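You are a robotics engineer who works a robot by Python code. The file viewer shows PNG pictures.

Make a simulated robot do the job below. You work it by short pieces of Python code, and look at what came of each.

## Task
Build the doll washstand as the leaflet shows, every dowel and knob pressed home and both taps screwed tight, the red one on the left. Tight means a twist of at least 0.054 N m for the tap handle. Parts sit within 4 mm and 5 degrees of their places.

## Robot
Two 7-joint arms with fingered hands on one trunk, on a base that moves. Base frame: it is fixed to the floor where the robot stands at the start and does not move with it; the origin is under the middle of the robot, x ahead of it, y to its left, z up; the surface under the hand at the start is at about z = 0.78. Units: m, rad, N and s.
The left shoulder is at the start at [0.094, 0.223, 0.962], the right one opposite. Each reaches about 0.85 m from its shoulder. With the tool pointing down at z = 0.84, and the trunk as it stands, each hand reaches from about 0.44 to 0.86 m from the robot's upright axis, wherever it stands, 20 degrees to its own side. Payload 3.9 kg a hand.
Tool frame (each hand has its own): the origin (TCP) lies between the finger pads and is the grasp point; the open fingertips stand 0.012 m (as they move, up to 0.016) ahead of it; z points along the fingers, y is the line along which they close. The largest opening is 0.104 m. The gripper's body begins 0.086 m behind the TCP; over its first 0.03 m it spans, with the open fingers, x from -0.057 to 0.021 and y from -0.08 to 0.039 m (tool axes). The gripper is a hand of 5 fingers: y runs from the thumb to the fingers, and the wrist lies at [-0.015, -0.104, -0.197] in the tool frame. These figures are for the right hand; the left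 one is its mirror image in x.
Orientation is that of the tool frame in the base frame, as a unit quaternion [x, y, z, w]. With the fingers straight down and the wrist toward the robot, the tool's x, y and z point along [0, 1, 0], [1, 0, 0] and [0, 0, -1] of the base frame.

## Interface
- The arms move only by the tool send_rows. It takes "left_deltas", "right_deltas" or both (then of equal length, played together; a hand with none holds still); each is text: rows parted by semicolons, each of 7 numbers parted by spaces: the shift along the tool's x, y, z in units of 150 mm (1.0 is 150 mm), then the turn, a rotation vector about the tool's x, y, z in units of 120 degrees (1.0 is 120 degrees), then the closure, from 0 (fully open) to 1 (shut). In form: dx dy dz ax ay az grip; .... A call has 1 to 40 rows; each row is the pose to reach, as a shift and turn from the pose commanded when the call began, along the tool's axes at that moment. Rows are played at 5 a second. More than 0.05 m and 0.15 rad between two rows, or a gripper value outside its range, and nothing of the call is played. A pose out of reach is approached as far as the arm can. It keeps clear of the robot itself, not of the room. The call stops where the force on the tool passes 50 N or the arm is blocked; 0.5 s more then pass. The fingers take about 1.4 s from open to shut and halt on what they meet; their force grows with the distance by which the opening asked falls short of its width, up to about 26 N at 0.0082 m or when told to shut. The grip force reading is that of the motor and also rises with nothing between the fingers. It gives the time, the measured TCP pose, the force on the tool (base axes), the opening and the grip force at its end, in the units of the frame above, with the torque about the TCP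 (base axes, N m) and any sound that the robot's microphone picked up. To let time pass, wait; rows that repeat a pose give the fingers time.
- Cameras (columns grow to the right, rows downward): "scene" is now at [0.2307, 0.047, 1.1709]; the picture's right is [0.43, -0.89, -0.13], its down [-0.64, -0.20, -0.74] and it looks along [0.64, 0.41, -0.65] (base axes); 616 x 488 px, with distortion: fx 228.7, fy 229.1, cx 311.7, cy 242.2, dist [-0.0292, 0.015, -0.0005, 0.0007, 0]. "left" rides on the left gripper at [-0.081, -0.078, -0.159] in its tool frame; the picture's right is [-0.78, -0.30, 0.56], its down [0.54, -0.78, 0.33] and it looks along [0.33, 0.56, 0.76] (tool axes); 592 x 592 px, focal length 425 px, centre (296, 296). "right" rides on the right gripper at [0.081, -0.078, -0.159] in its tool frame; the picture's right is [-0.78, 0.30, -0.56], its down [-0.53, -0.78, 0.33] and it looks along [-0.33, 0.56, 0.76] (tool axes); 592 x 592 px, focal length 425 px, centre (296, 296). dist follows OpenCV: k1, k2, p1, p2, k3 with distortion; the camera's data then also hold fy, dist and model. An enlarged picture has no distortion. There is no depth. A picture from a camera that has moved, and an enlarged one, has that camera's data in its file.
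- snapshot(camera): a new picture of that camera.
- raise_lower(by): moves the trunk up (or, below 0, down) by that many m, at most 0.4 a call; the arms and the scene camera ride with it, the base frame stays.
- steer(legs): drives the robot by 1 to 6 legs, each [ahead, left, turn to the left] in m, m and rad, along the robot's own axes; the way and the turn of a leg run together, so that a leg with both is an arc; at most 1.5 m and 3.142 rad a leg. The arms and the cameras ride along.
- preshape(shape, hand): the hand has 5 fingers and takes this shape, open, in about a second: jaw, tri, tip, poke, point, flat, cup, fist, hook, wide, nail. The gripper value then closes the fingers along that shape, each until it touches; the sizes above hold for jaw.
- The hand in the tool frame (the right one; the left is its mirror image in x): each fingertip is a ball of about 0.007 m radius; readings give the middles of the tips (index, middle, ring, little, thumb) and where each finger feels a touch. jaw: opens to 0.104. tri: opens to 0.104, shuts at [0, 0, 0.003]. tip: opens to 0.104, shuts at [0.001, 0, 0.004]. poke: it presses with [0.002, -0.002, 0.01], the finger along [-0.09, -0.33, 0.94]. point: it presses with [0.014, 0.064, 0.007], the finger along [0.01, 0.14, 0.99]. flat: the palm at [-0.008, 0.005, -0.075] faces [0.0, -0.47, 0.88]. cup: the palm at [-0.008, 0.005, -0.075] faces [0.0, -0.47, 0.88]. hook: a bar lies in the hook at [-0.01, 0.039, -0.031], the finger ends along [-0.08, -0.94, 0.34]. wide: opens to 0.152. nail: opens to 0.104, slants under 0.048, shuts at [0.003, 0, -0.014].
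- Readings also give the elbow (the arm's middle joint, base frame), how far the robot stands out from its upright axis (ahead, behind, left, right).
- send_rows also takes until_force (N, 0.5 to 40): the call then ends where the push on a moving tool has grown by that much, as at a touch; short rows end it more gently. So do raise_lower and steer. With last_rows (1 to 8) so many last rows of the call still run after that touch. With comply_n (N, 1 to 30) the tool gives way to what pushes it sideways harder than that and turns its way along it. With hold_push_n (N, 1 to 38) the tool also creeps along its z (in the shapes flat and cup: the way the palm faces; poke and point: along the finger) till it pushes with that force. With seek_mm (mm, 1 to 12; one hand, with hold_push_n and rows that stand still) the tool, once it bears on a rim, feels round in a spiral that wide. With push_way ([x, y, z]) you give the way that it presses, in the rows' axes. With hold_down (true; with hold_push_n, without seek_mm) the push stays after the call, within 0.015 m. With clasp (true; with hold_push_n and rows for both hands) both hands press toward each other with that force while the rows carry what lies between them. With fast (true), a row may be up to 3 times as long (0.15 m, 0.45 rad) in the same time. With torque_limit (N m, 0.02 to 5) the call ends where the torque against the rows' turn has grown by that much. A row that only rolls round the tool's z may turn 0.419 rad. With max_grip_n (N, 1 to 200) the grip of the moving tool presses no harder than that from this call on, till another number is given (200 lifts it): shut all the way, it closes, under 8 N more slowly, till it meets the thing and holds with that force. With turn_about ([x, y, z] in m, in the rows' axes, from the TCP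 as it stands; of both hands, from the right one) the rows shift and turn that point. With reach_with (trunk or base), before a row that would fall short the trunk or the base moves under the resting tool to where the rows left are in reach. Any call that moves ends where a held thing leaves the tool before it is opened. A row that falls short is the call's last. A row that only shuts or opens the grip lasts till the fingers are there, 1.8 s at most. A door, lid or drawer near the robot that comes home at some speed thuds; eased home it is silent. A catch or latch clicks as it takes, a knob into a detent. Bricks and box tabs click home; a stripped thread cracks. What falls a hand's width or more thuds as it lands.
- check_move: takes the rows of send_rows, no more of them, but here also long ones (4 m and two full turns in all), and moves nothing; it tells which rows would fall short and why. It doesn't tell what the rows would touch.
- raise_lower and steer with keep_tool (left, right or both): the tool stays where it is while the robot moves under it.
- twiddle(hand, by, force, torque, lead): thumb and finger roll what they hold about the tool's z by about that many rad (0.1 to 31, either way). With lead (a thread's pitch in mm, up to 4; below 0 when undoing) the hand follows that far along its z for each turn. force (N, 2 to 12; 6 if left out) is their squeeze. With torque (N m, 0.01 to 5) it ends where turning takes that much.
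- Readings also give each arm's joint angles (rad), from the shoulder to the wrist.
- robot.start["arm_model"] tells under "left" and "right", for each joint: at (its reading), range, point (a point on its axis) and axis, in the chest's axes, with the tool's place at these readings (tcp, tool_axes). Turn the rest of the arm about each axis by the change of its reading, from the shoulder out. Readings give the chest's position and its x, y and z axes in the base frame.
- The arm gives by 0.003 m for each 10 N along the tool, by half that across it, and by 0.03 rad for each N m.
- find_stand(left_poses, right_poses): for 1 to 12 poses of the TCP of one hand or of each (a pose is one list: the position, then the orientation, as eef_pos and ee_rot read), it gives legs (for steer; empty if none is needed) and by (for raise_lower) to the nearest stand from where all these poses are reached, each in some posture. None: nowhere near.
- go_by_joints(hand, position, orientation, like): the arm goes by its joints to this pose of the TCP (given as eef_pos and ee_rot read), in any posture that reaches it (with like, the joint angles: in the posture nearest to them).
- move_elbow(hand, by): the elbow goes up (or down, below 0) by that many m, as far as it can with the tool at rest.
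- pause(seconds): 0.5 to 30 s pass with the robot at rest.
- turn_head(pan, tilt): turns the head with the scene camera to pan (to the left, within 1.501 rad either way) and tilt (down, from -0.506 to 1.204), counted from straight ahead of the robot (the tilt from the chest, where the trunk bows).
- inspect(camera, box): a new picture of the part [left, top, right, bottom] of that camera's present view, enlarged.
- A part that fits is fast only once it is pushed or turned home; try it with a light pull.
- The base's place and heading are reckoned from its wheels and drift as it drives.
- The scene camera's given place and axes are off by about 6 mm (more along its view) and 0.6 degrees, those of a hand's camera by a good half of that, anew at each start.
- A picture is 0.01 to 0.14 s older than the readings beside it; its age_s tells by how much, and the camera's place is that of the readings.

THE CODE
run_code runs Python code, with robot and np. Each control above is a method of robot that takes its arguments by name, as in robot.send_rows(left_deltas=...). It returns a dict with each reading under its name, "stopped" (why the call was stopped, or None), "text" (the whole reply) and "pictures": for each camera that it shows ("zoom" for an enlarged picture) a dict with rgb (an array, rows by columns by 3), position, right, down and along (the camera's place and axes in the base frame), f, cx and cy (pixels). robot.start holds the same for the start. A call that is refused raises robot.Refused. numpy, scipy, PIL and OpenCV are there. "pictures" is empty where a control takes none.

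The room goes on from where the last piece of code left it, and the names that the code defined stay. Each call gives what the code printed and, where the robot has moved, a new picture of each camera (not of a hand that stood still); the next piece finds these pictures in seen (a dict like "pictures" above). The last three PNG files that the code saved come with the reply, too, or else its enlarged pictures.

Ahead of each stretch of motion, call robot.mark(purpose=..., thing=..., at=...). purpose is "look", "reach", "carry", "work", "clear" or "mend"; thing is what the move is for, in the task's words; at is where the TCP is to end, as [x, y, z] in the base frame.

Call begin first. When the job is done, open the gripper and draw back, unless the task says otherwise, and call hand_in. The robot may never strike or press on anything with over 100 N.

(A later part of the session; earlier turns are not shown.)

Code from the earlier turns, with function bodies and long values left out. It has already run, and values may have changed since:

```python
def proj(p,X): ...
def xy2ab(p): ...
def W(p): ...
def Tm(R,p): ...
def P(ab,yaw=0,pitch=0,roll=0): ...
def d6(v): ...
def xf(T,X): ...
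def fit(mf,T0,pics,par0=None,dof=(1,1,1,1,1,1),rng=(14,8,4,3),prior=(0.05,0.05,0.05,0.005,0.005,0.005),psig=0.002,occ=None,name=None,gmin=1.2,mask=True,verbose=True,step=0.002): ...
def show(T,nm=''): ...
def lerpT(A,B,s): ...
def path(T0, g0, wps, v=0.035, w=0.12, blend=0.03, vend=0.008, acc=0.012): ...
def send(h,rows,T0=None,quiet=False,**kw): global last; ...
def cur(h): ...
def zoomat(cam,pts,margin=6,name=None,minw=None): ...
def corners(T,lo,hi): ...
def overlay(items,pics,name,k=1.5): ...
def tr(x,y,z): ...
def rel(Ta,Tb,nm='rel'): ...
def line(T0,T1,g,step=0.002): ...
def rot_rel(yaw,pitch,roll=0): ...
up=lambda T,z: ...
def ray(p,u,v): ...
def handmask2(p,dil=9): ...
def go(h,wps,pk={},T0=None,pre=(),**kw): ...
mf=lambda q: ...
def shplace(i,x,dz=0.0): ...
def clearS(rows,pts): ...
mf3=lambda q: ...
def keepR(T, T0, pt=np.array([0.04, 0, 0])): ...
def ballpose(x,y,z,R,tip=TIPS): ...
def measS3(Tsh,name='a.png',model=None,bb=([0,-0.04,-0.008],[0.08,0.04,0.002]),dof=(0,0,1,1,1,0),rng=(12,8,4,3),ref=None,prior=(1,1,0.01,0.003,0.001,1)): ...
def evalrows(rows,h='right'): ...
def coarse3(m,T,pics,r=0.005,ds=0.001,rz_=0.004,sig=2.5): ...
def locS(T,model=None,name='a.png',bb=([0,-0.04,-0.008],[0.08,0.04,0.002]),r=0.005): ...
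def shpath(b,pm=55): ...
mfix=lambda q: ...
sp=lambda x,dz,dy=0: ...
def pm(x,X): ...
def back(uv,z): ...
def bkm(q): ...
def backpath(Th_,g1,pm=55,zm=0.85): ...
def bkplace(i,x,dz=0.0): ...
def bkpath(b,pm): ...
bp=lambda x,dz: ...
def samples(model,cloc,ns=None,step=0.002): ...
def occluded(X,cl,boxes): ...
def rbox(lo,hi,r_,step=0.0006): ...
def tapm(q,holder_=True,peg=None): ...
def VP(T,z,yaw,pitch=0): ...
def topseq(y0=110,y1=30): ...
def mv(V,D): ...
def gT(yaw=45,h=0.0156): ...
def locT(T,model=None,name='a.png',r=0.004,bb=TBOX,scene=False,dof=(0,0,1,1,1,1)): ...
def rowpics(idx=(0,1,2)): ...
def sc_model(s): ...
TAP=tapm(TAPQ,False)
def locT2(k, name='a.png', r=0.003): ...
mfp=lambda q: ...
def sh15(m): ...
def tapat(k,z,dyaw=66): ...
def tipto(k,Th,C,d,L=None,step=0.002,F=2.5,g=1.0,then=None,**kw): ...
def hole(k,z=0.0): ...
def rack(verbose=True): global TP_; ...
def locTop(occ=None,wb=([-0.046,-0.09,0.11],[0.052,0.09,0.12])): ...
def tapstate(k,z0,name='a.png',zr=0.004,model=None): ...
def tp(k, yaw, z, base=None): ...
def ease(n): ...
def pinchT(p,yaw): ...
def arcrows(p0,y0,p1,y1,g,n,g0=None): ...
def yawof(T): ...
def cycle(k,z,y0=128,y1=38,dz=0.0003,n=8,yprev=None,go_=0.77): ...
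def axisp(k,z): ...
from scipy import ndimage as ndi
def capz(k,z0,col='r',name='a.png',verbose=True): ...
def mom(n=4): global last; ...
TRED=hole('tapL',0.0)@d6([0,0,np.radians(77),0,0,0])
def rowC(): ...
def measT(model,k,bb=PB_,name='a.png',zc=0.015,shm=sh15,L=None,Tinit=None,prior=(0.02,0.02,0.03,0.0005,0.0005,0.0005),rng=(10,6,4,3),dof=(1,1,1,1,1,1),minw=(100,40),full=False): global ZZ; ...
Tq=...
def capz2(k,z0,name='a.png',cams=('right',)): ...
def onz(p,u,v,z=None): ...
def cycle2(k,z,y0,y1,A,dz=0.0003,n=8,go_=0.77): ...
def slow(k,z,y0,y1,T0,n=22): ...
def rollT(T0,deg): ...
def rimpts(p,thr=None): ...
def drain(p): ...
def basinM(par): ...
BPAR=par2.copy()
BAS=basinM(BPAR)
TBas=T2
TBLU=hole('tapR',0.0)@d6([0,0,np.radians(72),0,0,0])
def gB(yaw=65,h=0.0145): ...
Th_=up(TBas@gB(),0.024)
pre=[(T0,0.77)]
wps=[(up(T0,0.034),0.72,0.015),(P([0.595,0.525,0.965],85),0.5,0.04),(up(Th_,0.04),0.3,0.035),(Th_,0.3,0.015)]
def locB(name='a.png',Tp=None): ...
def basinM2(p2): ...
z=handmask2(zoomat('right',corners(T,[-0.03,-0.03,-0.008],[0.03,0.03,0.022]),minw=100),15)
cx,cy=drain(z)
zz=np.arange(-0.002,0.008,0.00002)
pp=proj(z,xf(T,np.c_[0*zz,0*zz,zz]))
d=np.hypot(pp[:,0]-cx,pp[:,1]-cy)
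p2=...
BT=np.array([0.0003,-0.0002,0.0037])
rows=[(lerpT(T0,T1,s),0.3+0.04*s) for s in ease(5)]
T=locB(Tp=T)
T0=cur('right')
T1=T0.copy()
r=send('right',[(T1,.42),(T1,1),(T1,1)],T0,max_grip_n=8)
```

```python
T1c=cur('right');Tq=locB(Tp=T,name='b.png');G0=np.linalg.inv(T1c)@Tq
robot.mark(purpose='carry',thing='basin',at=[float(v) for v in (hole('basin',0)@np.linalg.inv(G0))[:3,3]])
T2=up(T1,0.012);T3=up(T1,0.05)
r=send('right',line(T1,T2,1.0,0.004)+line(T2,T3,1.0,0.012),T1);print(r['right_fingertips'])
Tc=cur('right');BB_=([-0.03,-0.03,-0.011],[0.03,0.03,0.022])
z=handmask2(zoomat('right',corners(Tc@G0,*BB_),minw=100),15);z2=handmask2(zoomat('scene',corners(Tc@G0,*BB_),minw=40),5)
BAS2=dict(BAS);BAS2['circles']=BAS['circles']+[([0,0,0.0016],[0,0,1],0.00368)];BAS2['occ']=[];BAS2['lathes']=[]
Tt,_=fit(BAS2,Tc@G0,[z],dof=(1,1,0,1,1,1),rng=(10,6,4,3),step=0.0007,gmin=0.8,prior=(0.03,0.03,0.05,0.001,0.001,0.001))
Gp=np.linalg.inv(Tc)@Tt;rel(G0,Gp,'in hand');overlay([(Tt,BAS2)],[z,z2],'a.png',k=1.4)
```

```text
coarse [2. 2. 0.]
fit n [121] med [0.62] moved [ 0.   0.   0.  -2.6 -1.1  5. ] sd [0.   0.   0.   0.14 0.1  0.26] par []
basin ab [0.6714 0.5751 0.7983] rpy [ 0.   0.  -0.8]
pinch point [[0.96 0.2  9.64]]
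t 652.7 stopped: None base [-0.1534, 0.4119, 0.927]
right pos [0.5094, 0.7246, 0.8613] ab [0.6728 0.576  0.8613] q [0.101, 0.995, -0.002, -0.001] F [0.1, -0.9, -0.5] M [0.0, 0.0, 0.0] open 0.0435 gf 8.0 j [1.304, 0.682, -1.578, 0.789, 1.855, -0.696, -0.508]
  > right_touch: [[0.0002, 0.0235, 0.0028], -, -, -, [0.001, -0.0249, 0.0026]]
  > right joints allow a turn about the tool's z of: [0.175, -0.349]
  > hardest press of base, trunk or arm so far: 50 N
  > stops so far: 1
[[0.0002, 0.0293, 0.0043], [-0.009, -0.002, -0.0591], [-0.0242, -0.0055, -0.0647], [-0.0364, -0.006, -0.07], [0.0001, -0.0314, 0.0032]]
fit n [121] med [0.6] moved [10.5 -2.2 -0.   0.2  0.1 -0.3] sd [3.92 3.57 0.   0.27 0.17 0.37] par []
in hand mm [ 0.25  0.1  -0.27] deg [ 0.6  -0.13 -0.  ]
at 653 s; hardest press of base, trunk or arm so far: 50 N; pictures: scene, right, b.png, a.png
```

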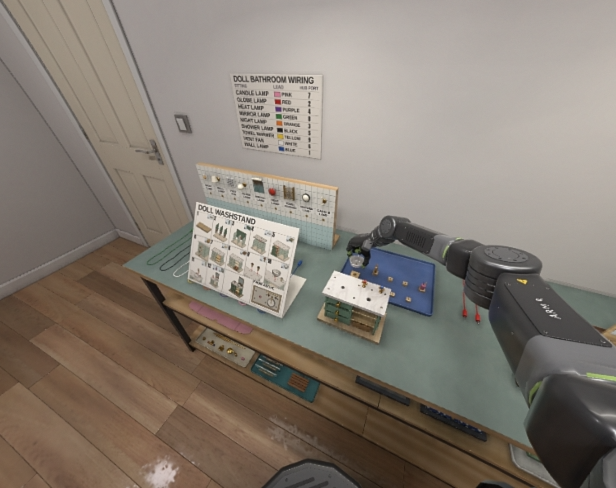

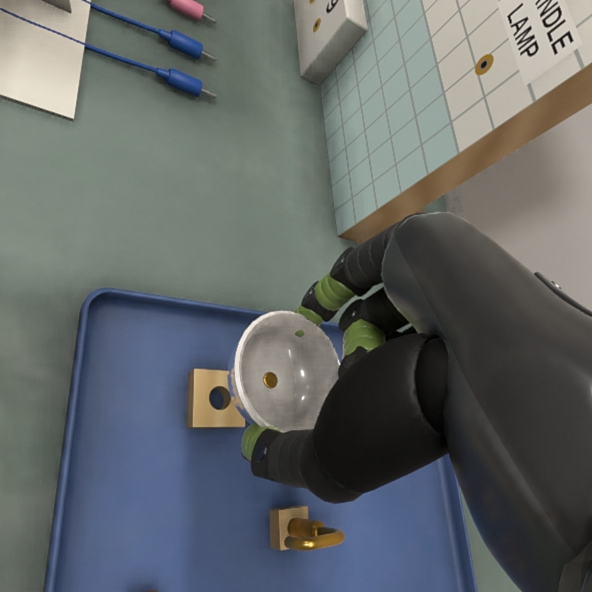

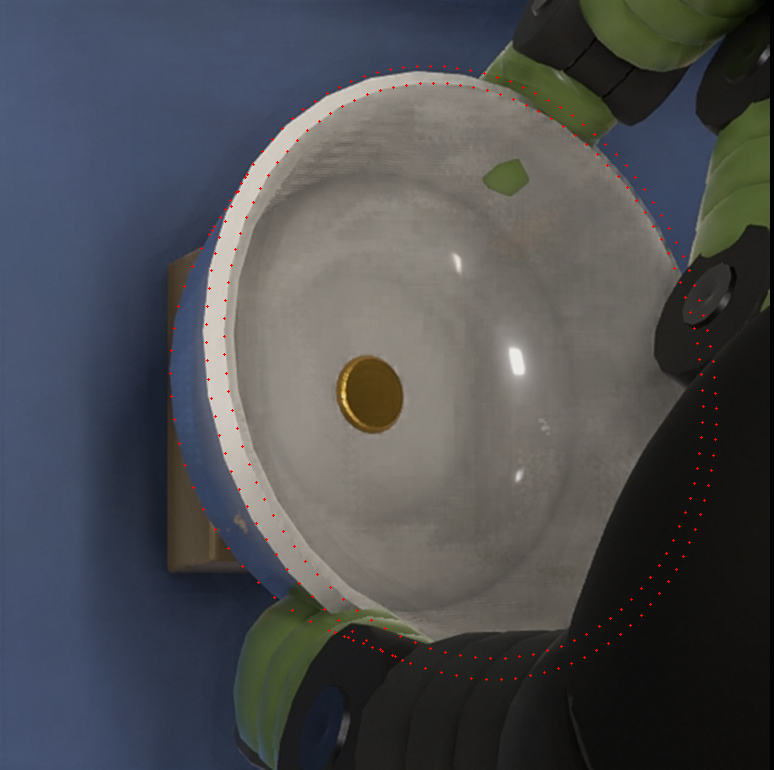

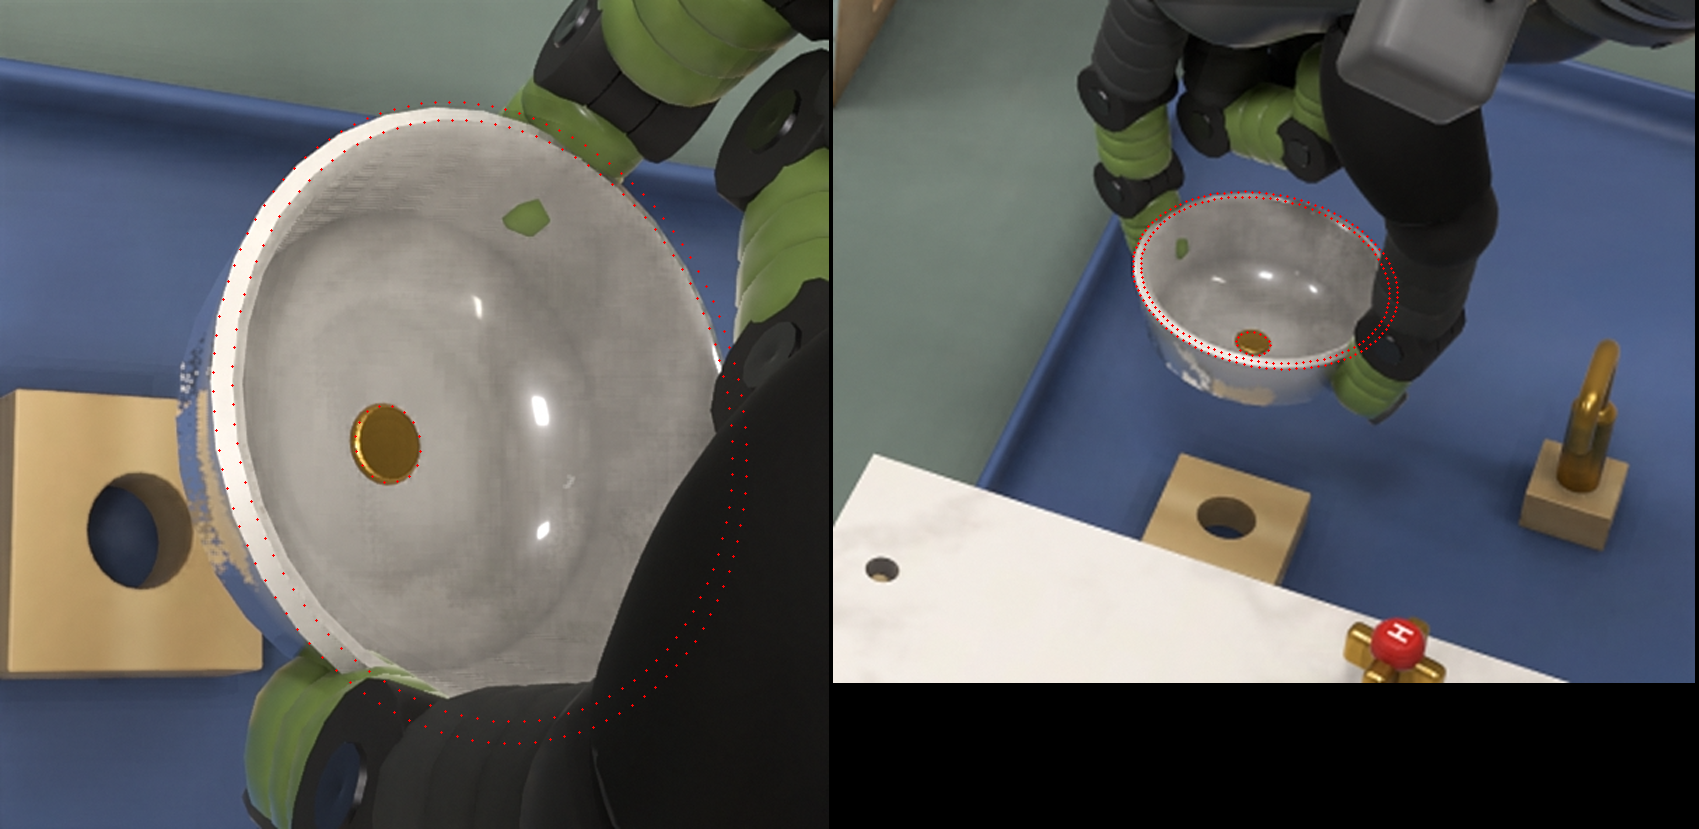

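```python
G0=np.linalg.inv(T1)@T
z=handmask2(zoomat('right',corners(Tc@G0,*BB_),minw=100),15)
Tt,_=fit(BAS2,Tc@G0,[z],dof=(1,1,0,1,1,1),rng=(8,6,4,3),step=0.0007,gmin=0.8,prior=(0.02,0.02,0.05,0.0005,0.0005,0.0001));rel(Tc@G0,Tt,'in hand');overlay([(Tt,BAS2)],[z],'b.png',k=1.2)
Gp=np.linalg.inv(Tc)@Tt;Gi=np.linalg.inv(Gp)
PLACED=[(TRED,dict(occ=TAP['occ'])),(TBLU,dict(occ=TAP['occ']))]
Tend=hole('basin',0.014)@np.linalg.inv(G0);T0=cur('right');show(Tend,'end');print(yawof(Tend),yawof(T0))
mid=lerpT(T0,Tend,0.3);mid[:3,3]=W([0.615,0.553,0.975])
mid2=up(Tend,0.034)
wps=[(mid,1.0,0.035),(mid2,1.0,0.03),(Tend,1.0,0.012)]
rows=path(T0,1.0,wps,blend=0.015);print(len(rows),evalrows(rows))
for T_,g in rows: print(xy2ab((T_@Gp)[:3,3]),round(yawof(T_)))
```

```text
fit n [135] med [0.79] moved [-6.6 11.7  0.  -0.3  0.1  1.6] sd [4.79 4.21 0.   0.33 0.23 0.47] par []
in hand mm [-0.34  0.14  1.57] deg [-0.38  0.67 -0.  ]
end ab [0.4722 0.4941 0.9481] rpy [179.86   0.12 153.59]
63.592230261077205 64.09589655790873
14 (np.float64(0.4594570656310579), np.float64(1.1523827249431324), np.float64(0.14597506374318547), array([ 1.5788,  1.2709, -1.8118,  2.0393,  1.1476, -0.7597,  0.5085]))
[0.6668 0.5737 0.8555] 64
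[0.6565 0.5696 0.8759] 64
[0.6423 0.564  0.904 ] 64
[0.6278 0.5582 0.9328] 64
[0.6115 0.5517 0.9563] 64
[0.587  0.5416 0.96  ] 64
[0.5611 0.5309 0.9613] 64
[0.5352 0.5202 0.9626] 64
[0.5092 0.5095 0.9638] 64
[0.4856 0.4998 0.965 ] 64
[0.4752 0.4955 0.9612] 64
[0.4721 0.4942 0.9535] 64
[0.4721 0.4942 0.9422] 64
[0.4721 0.4942 0.9317] 64
at 653 s; hardest press of base, trunk or arm so far: 50 N; pictures: b.png
```

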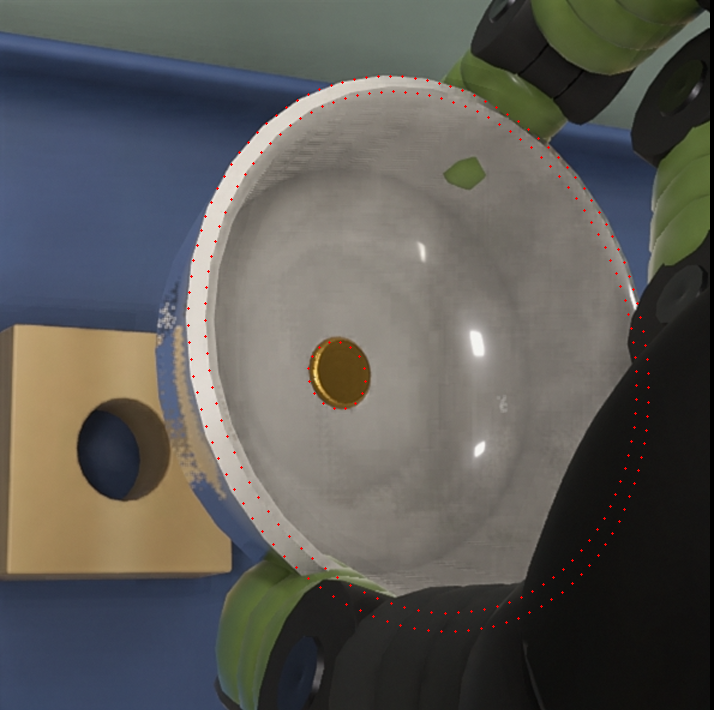

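```python
r=go('right',wps,T0=T0,pk=dict(blend=0.015))
def shB(m):
    o=np.array([0,0,-0.015]);out=dict(circles=[(np.array(c)+o,ax,r_) for c,ax,r_ in m['circles']]);return out
def measB(**kw): return measT(BAS2,'basin',bb=BB_,shm=shB,L=0.007,dof=(1,1,0,1,1,1),prior=(0.02,0.02,0.03,0.001,0.001,0.001),rng=(8,6,4,3),**kw)
Tc,C,Th=measB(full=True)
```

```text
elbow z 1.15 1.19 1.21 1.22 1.22 1.22 1.22 1.21 | least margin 0.46 j4
t 656.0 stopped: None base [-0.1534, 0.4119, 0.927]
right pos [0.3353, 0.5934, 0.9489] ab [0.4717 0.492  0.9489] q [0.103, 0.995, 0.005, 0.002] F [0.6, -0.1, 0.0] M [0.02, 0.02, 0.0] open 0.0435 gf 8.3 j [1.557, 1.292, -1.777, 2.051, 1.157, -0.764, 0.487]
  > right_touch: [[0.0002, 0.0239, 0.003], -, -, -, [0.0006, -0.0255, 0.0023]]
  > right joints allow a turn about the tool's z of: [2.443, -3.316]
  > hardest press of base, trunk or arm so far: 50 N
  > stops so far: 1
   rows 14 err mm [-1.5 -1.3  1. ] mrad [-6.  0. -5.]
elbow [0.3817 0.1019 1.2078]
base mm [-0.06  0.    0.  ] deg [ 0.    0.   -0.22]
top on base mm [-0.31 -0.58  0.  ] deg [ 0.    0.   -0.28]
fit n [511] med [0.11] moved [ 0.7 -2.1  2.   0.1  0.4  0.6] sd [1.5  1.33 0.64 0.18 0.18 0.13] par []
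fit n [215] med [0.06] moved [ 0.5 -2.2  1.8 -0.5 -0.3  0.9] sd [1.53 1.47 1.2  0.33 0.19 0.27] par []
fit n [137, 191] med [0.65, 1.14] moved [ 7.  -3.6 -0.  -0.5 -0.3  1.2] sd [2.71 2.39 0.   0.11 0.06 0.15] par []
vs pred mm [-0.4  -0.23  1.21] deg [ 0.4 -0.2 -0. ]
vs hole mm [-1.03 -1.27 17.26] deg [0.32 0.44 0.19]
axis lean x,y deg [ 0.44 -0.31] peg tip [-1.08 -1.23 10.26]
at 656 s; hardest press of base, trunk or arm so far: 50 N; pictures: scene, right, a.png
```

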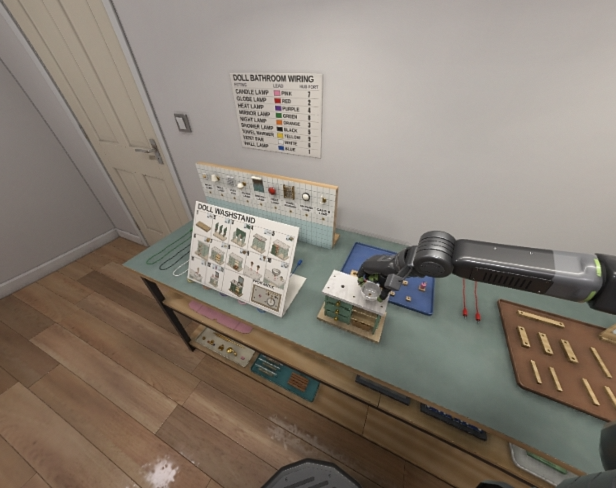

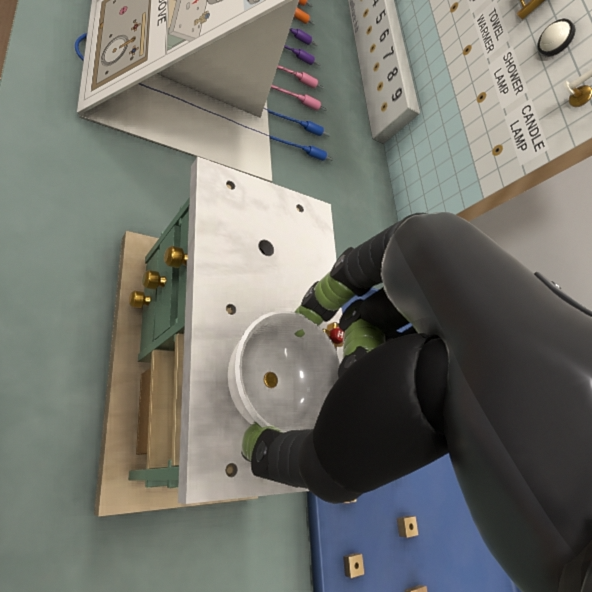

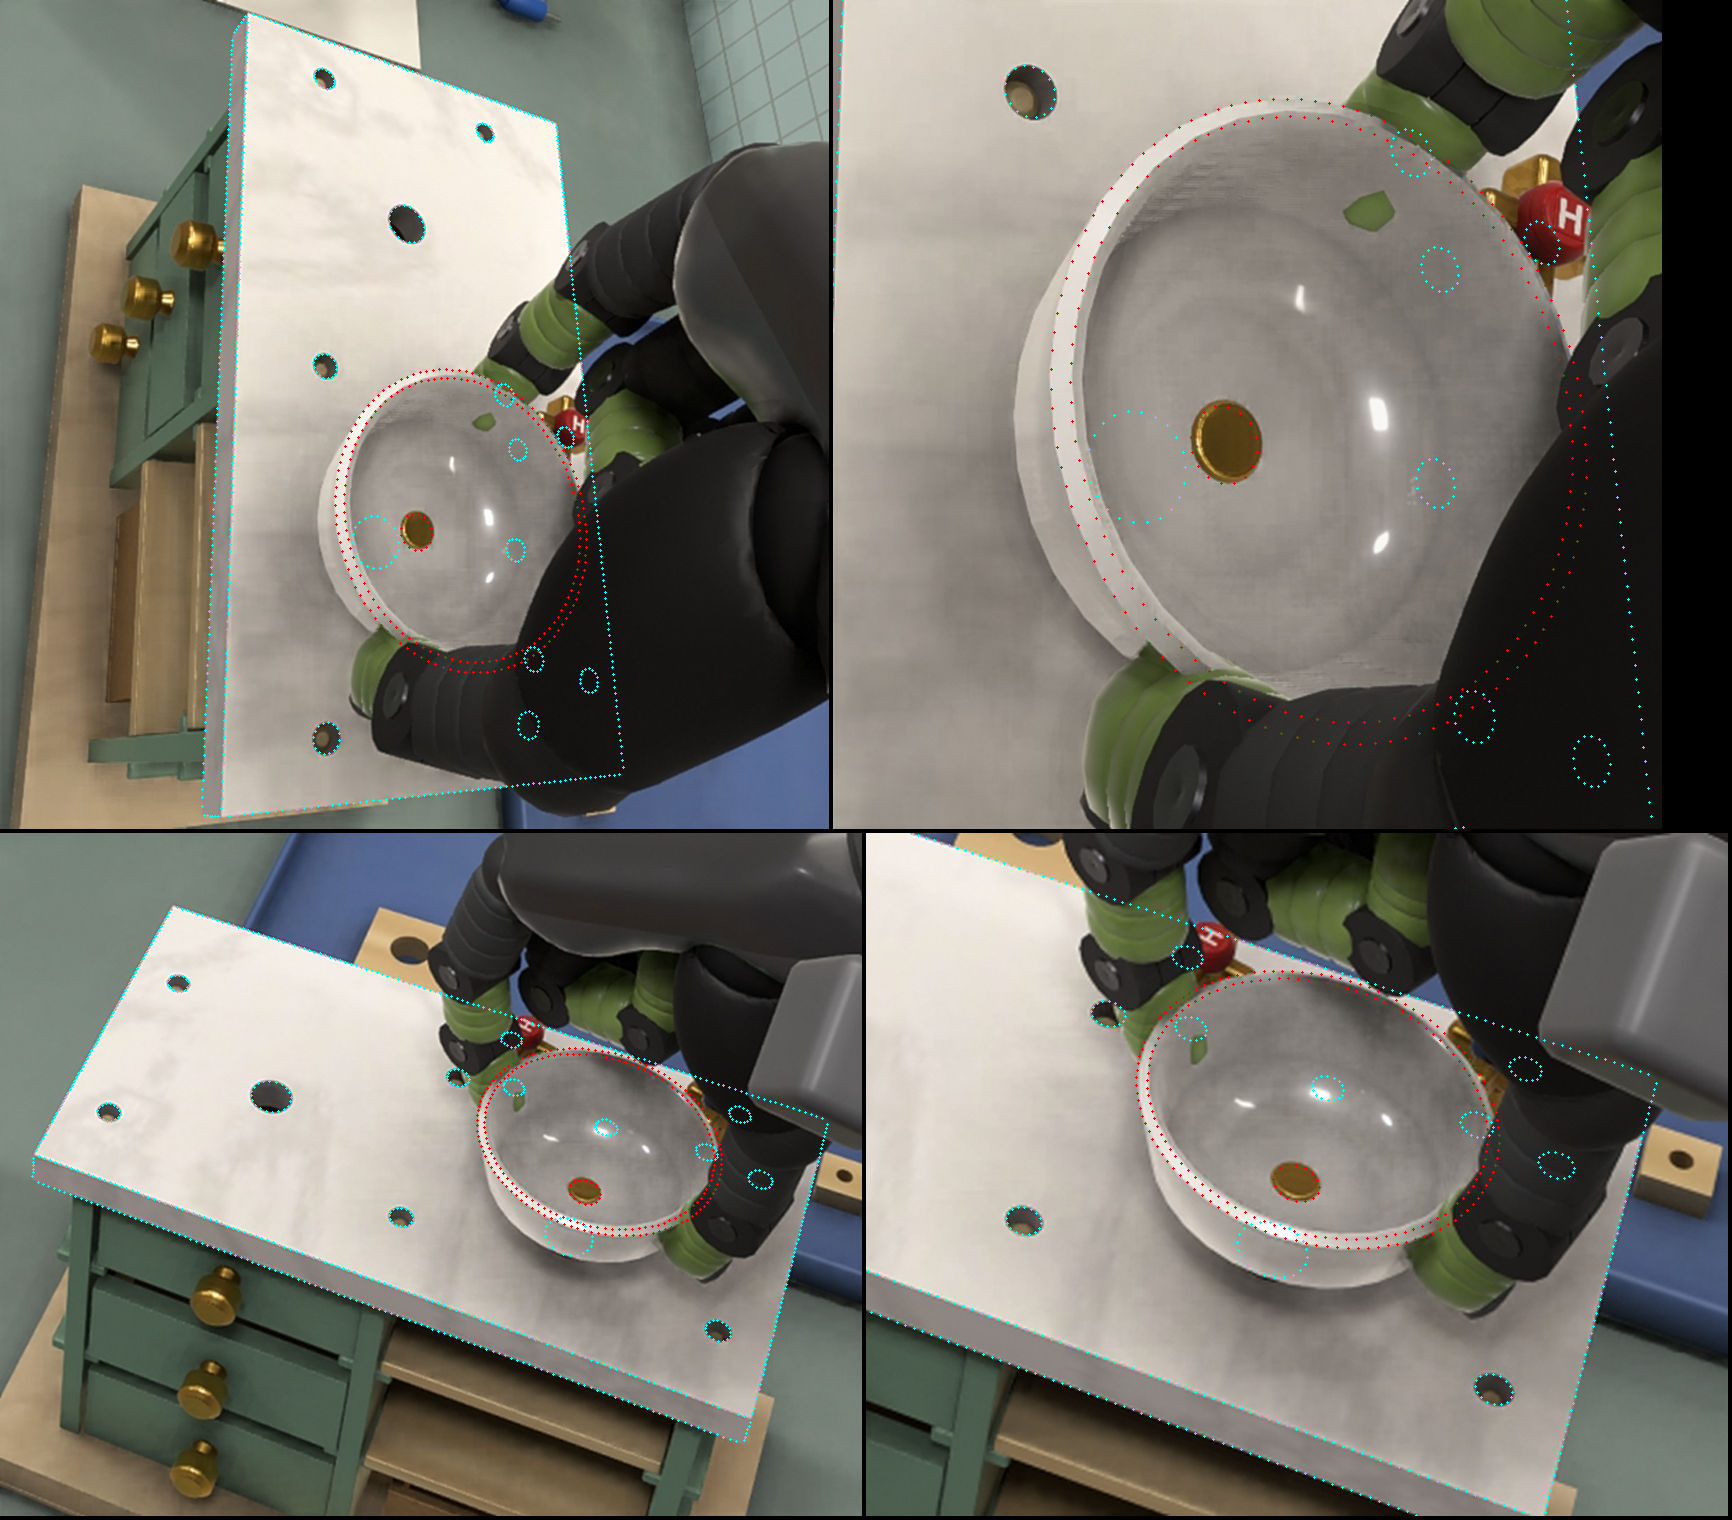

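```python
def drain2(p,c):
    im=p['rgb'].astype(float);m=(im[...,0]>1.7*im[...,2])&(im[...,0]>50);m=ndi.binary_fill_holes(ndi.binary_closing(m,iterations=2));lab,n=ndi.label(m);cs=np.array(ndi.center_of_mass(m,lab,range(1,n+1)))[:,::-1];ar=ndi.sum(m,lab,range(1,n+1))
    i=np.argmin(np.linalg.norm(cs-c,axis=1)+1e4*(ar<100));return cs[i],ar[i]
def tri2(pics,uvs):
    A=np.zeros((3,3));b=np.zeros(3);rs=[]
    for p,(u,v) in zip(pics,uvs):
        o,d=ray(p,u,v);d=d/np.linalg.norm(d);M=np.eye(3)-np.outer(d,d);A+=M;b+=M@o;rs.append((o,M,d))
    X=np.linalg.solve(A,b);return X,[np.linalg.norm(M@(X-o))*1000 for o,M,d in rs],np.degrees(np.arccos(rs[0][2]@rs[1][2]))
def drainpos(Th):
    z1,z2=ZZ[:2];c=xf(Th,np.array([[0,0,0.0016]]));uv=[drain2(z,proj(z,c)[0]) for z in (z1,z2)];X,e,ang=tri2([z1,z2],[u[0] for u in uv]);d=xf(np.linalg.inv(hole('basin')),X[None])[0]
    print('drain',(d*1000).round(2),'miss',np.round(e,2),'angle',round(ang),[u[1] for u in uv]);return X
X=drainpos(Th)
Tq=Th.copy();Tq[:3,3]+=X-xf(Th,np.array([[0,0,0.0016]]))[0]
mr=dict(circles=[([0,0,0.021-0.0016],[0,0,1],0.0283)],lathes=[dict(prof=np.array([(0.0147,-0.0016),(0.02426,0.0042),(0.0283,0.0194)]),rings=[1],sil=[1],org=np.zeros(3))],occ=[dict(prof=np.array([(0.0147,-0.0016),(0.02426,0.0042),(0.0283,0.0194)]),org=np.zeros(3))])
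for rx in (-2,0,2):
    Tr_,_=fit(mr,Tq@tr(0,0,0.0016)@d6([np.radians(rx),0,0,0,0,0]),list(ZZ[:2]),dof=(1,1,0,0,0,0),rng=(10,6,4,3),step=0.0007,gmin=0.8);rel(hole('basin'),Tr_,'rim fit')
overlay([(Tr_,mr)],list(ZZ[:2]),'a.png',k=1.4)
```

```text
drain [-1.15 -1.07 19.42] miss [0.01 0.01] angle 12 [np.float64(2279.0), np.float64(711.0)]
fit n [84, 120] med [0.9, 0.92] moved [46.7 -6.7  0.   0.   0.   0. ] sd [1.96 1.01 0.   0.   0.   0.  ] par []
rim fit mm [-1.15 -1.07 19.42] deg [0.99 0.06 0.19]
fit n [84, 120] med [0.9, 0.92] moved [11.8 -6.7  0.   0.   0.   0. ] sd [1.95 1.01 0.   0.   0.   0.  ] par []
rim fit mm [-1.15 -1.07 19.42] deg [0.99 0.06 0.19]
fit n [84, 121] med [0.91, 0.92] moved [-23.   -6.7   0.    0.    0.    0. ] sd [1.95 1.01 0.   0.   0.   0.  ] par []
rim fit mm [-1.15 -1.07 19.42] deg [1.   0.06 0.18]
at 656 s; hardest press of base, trunk or arm so far: 50 N; pictures: a.png
```

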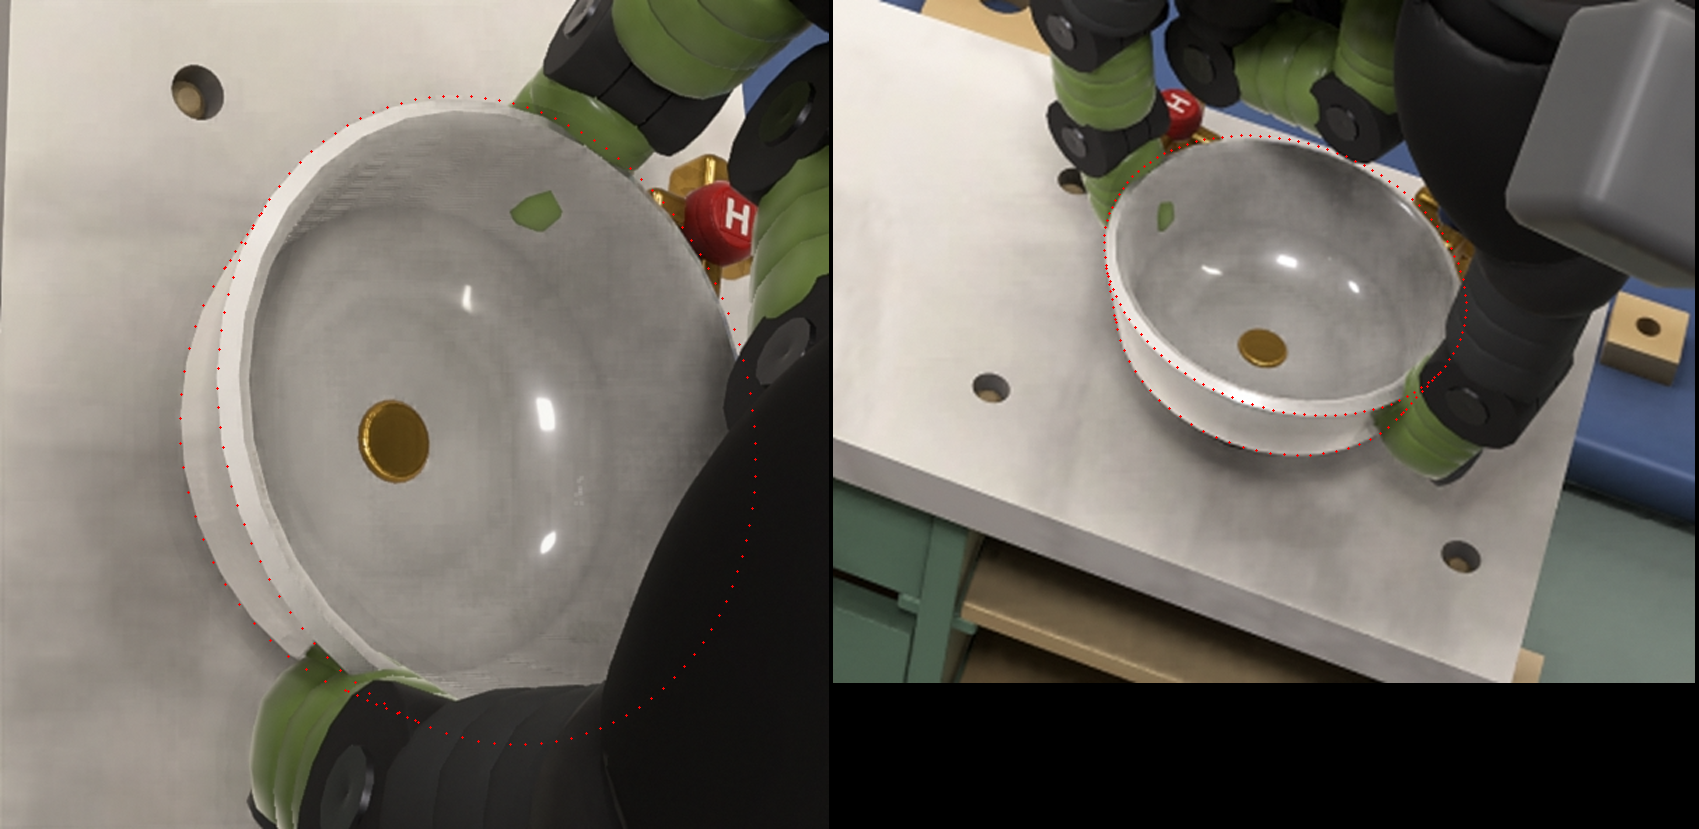

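```python
def basinM3(p):
    R,H,r1,h1,hd=p;prof=np.array([(0.0147,0),(r1,h1),(R,H)])
    return dict(circles=[([0,0,H],[0,0,1],R),([0,0,hd],[0,0,1],0.00362)],lathes=[dict(prof=prof,rings=[1],sil=[1],org=np.zeros(3))],occ=[])
def basinM4(p):
    m=basinM3(p);R,H,r1,h1,hd=p
    return m
# split the model: outer parts with self-occlusion, drain without
def fitB(T0_,p0,psig,dof=(1,1,0,1,1,1),pics=None):
    pics=pics or list(ZZ[:2]);R,H,r1,h1,hd=p0
    def mo(p):
        prof=np.array([(0.0147,0),(p[2],p[3]),(p[0],p[1])]);return dict(circles=[([0,0,p[1]],[0,0,1],p[0])],lathes=[dict(prof=prof,rings=[1],sil=[1],org=np.zeros(3))],occ=[dict(prof=prof,org=np.zeros(3))])
    T,p=fit(mo,T0_,pics,par0=p0[:4],psig=np.array(psig),dof=dof,rng=(8,5,3),step=0.0006,gmin=0.8,prior=(0.01,0.01,0.03,0.002,0.002,0.002));rel(hole('basin'),T,'fit');return T,p,mo
T5,p5,mo=fitB(Th,[0.028,0.021,0.024,0.0058,0.0016],[0.001,0.00001,0.001,0.001])
for z in ZZ[:2]:
    c,_=drain2(z,proj(z,xf(T5,np.array([[0,0,0.0016]])))[0]);zz=np.arange(-0.002,0.008,0.00002);pp=proj(z,xf(T5,np.c_[0*zz,0*zz,zz]));d=np.linalg.norm(pp-c,axis=1);print('drain on axis at',zz[d.argmin()].round(5),'miss px',d.min().round(2))
overlay([(T5,mo(p5))],list(ZZ[:2]),'a.png',k=1.4)
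```

```text
fit n [88, 128] med [0.36, 0.24] moved [ 6.1 -7.9  0.  -0.2  0.2  0.1] sd [2.88 3.71 0.   0.1  0.07 0.13] par [28.   21.   23.89  5.89]
fit mm [-1.24 -1.04 17.38] deg [ 0.66 -0.01  0.19]
drain on axis at 0.00218 miss px 0.24
drain on axis at 0.00214 miss px 0.1
at 656 s; hardest press of base, trunk or arm so far: 50 N; pictures: a.png
```

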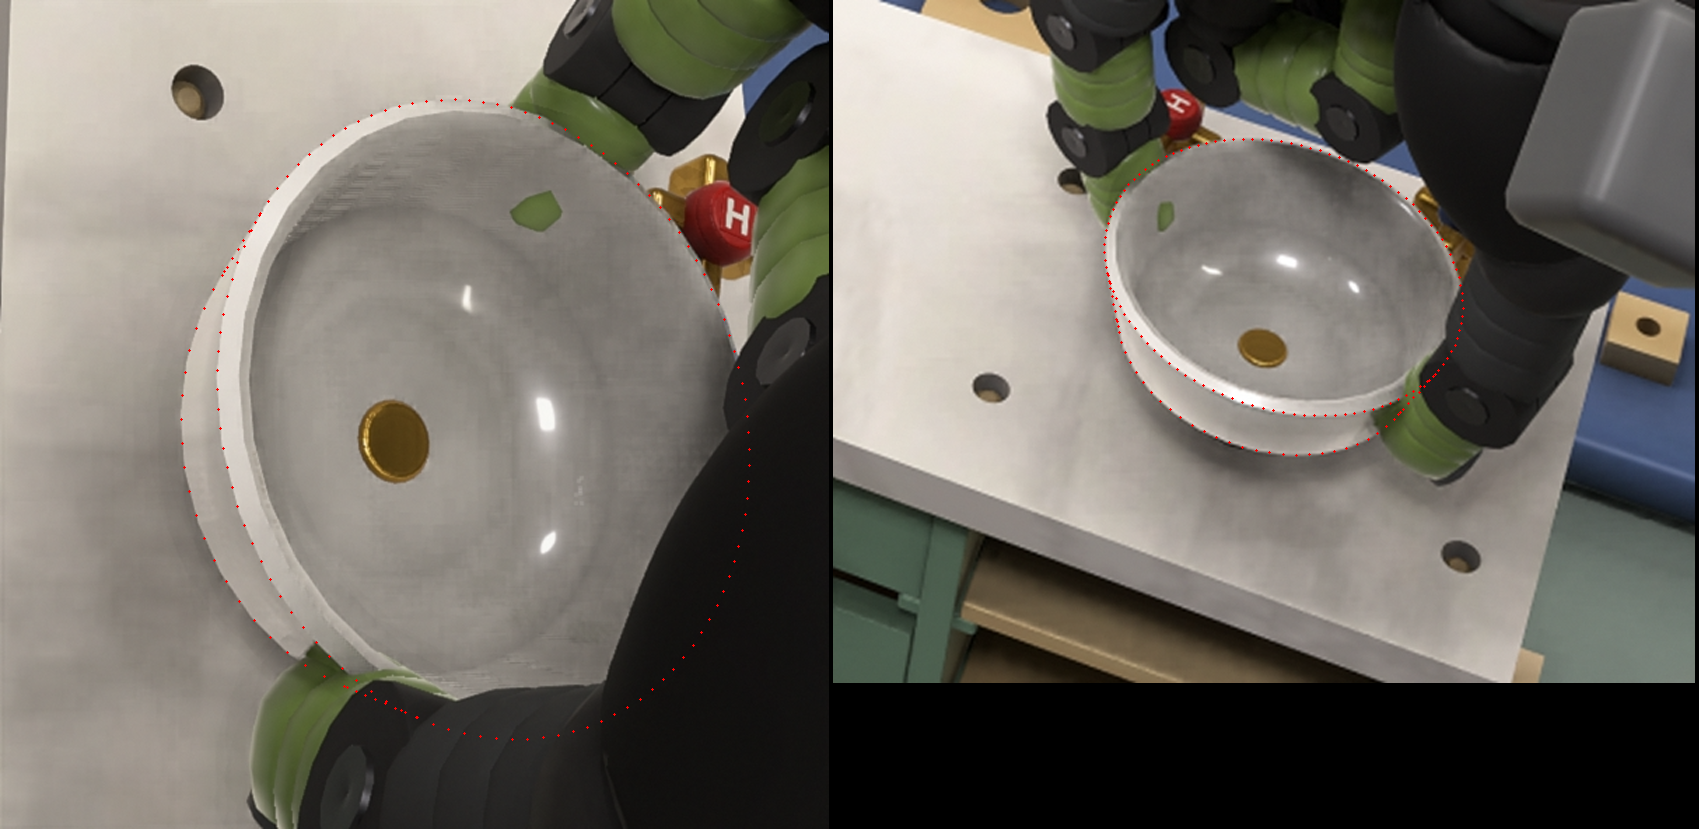

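```python
BAS5=mo(p5);Th=T5;Gp=np.linalg.inv(C@Tc)@Th
def shM(m,zc=0.015):
    o=np.array([0,0,-zc]);out={}
    f=lambda L:(dict(L,org=L['org']+o) if 'org' in L else dict(rb=(L['rb'][0]+o,L['rb'][1]+o,L['rb'][2]))) if isinstance(L,dict) else (np.array(L[0])+o,np.array(L[1])+o)
    for k in ('lathes','occ','boxes'):
        if k in m: out[k]=[f(L) for L in m[k]]
    if 'circles' in m: out['circles']=[(np.array(c)+o,ax,r_) for c,ax,r_ in m['circles']]
    if 'tubes' in m: out['tubes']=[(np.array(a)+o,np.array(b_)+o,r_,n_) for a,b_,r_,n_ in m['tubes']]
    if 'lines' in m: out['lines']=[(np.array(a)+o,np.array(b_)+o) for a,b_ in m['lines']]
    if 'cyls' in m: out['cyls']=[(np.array(a)+o,np.array(b_)+o,r_) for a,b_,r_ in m['cyls']]
    return out
def measB(**kw): return measT(BAS5,'basin',bb=BB_,shm=shM,L=0.007,dof=(1,1,0,1,1,1),prior=(0.01,0.01,0.03,0.001,0.001,0.001),rng=(8,5,3),**kw)
r=tipto('basin',Th,C,0.0018,L=0.007)
Tc,C,Th=measB();X=drainpos(Th)
```

```text
t 658.0 stopped: None base [-0.1534, 0.4119, 0.927]
right pos [0.335, 0.5963, 0.9392] ab [0.4721 0.4949 0.9392] q [0.103, 0.995, 0.005, 0.002] F [0.4, -1.4, 0.7] M [0.02, 0.05, 0.03] open 0.0433 gf 7.5 j [1.536, 1.278, -1.782, 2.033, 1.136, -0.742, 0.494]
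  > right_touch: [[-0.0002, 0.0237, 0.0032], -, -, -, [0.0006, -0.0248, 0.0018]]
  > right joints allow a turn about the tool's z of: [2.443, -3.316]
  > hardest press of base, trunk or arm so far: 50 N
  > stops so far: 1
base mm [-0.11  0.    0.  ] deg [ 0.    0.   -0.23]
top on base mm [-0.32 -0.66  0.  ] deg [ 0.    0.   -0.29]
fit n [483] med [0.1] moved [ 2.3 -3.3  1.9 -0.1 -0.1  1.1] sd [1.9  1.38 0.78 0.18 0.22 0.15] par []
fit n [158] med [0.05] moved [ 0.6 -2.1  1.9 -0.5 -0.3  0.9] sd [1.78 1.59 1.52 0.36 0.21 0.3 ] par []
fit n [89, 127] med [0.34, 0.22] moved [ 1.5  0.2 -0.  -0.1 -0.   0.3] sd [2.66 1.86 0.   0.06 0.04 0.1 ] par []
vs pred mm [-0.1  -0.01  0.25] deg [0.08 0.01 0.  ]
vs hole mm [0.37 0.62 7.99] deg [ 0.76 -0.05  0.19]
axis lean x,y deg [-0.05 -0.76] peg tip [0.38 0.72 0.99]
drain [0.48 0.59 9.97] miss [0.04 0.04] angle 12 [np.float64(2247.0), np.float64(699.0)]
at 658 s; hardest press of base, trunk or arm so far: 50 N; pictures: scene, right, a.png
```

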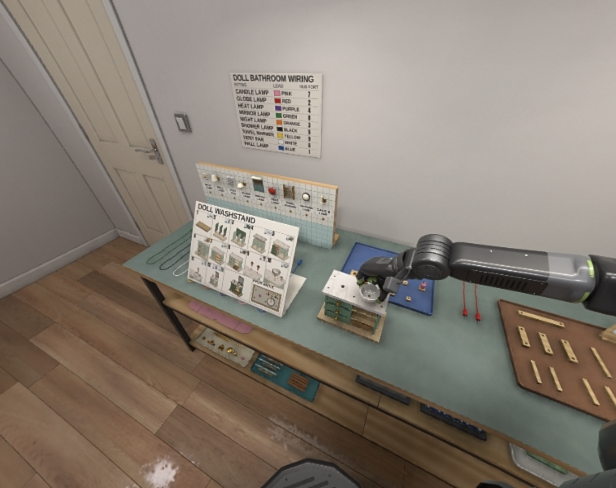

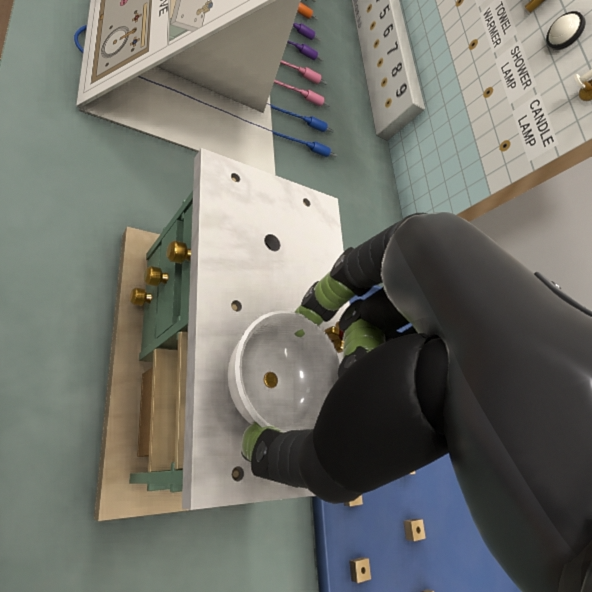

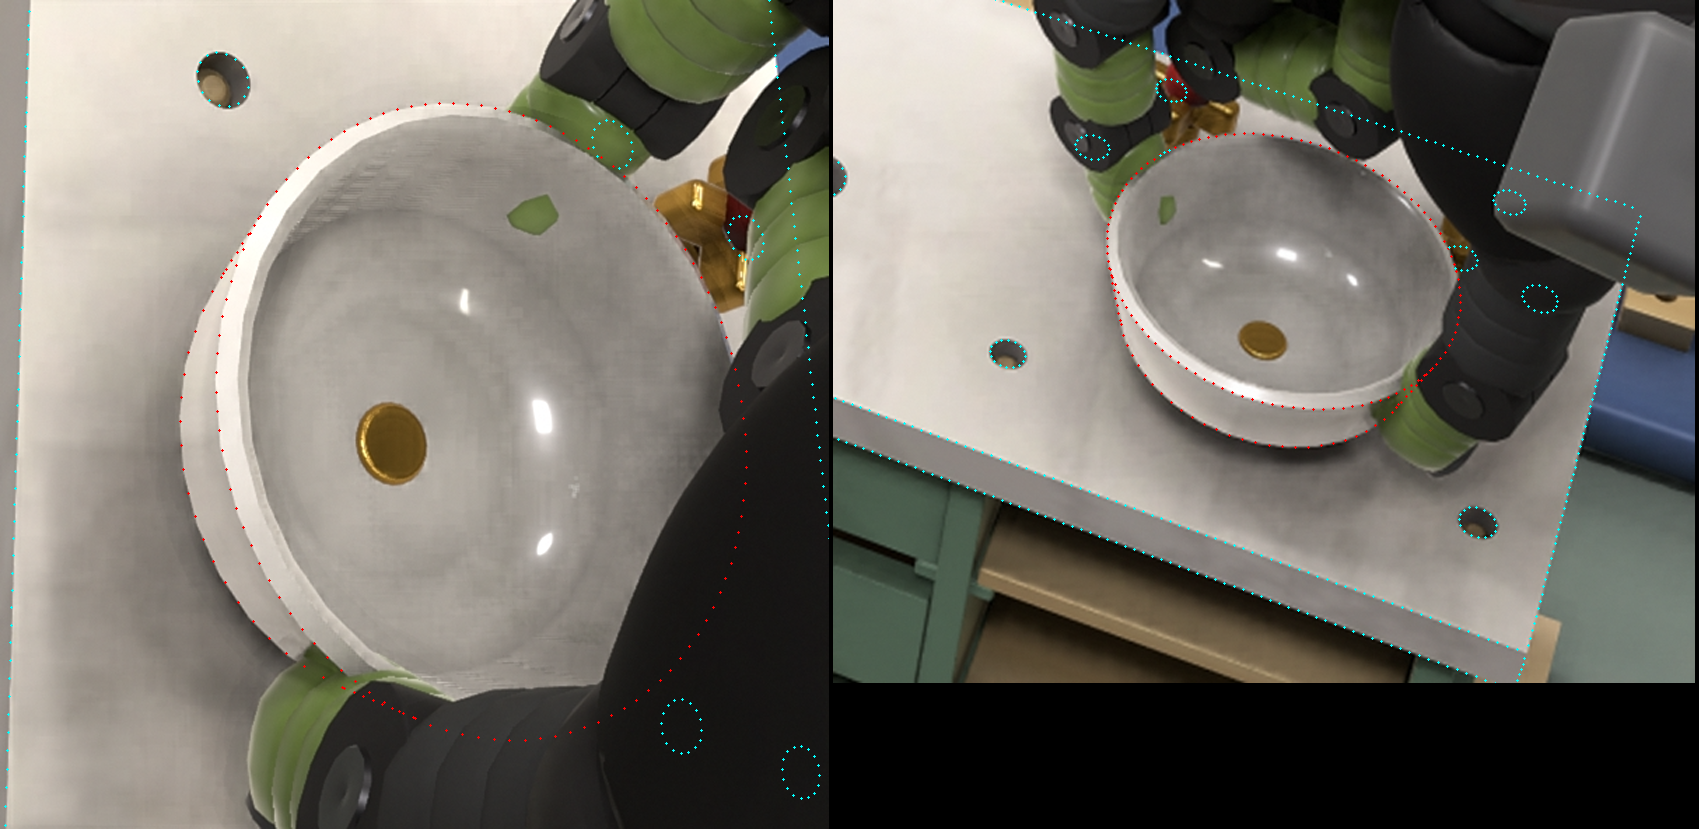

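```python
r=tipto('basin',Th,C,0.0010,L=0.007,then=-0.009,F=4)
Tc,C,Th=measB();X=drainpos(Th)
```

```text
t 660.6 stopped: None base [-0.1534, 0.4119, 0.927]
right pos [0.3358, 0.5945, 0.9282] ab [0.4724 0.4929 0.9282] q [0.103, 0.995, 0.005, 0.001] F [-0.2, -0.3, 1.1] M [-0.02, 0.02, 0.01] open 0.0425 gf 7.6 j [1.511, 1.276, -1.787, 2.026, 1.108, -0.719, 0.508]
  > right_touch: [[-0.0002, 0.0224, 0.0026], -, -, -, [-0.0005, -0.0232, 0.0027]]
  > right joints allow a turn about the tool's z of: [2.443, -3.316]
  > hardest press of base, trunk or arm so far: 50 N
  > stops so far: 1
base mm [-0.04  0.    0.  ] deg [ 0.    0.   -0.23]
top on base mm [-0.35 -0.46  0.  ] deg [ 0.    0.   -0.26]
fit n [444] med [0.09] moved [ 2.7 -1.7  0.1  0.7 -0.  -0.8] sd [1.89 1.36 0.81 0.18 0.22 0.15] par []
fit n [142] med [0.06] moved [ 0.5 -2.7  1.6  0.1 -0.2  0.3] sd [1.9  2.22 1.69 0.91 0.33 0.81] par []
fit n [87, 109] med [0.62, 0.86] moved [ 30.4 -43.5   0.    1.1   0.2   0.1] sd [4.73 3.95 0.   0.14 0.07 0.21] par []
vs pred mm [1.79 0.61 0.08] deg [ 1.74 -2.49 -0.04]
vs hole mm [ 1.74  0.74 -1.91] deg [ 2.4  -2.58  0.15]
axis lean x,y deg [-2.57 -2.4 ] peg tip [ 2.05  1.04 -8.9 ]
drain [ 0.2  -0.15  2.62] miss [0.01 0.01] angle 11 [np.float64(2280.0), np.float64(680.0)]
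at 661 s; hardest press of base, trunk or arm so far: 50 N; pictures: scene, right, a.png
```

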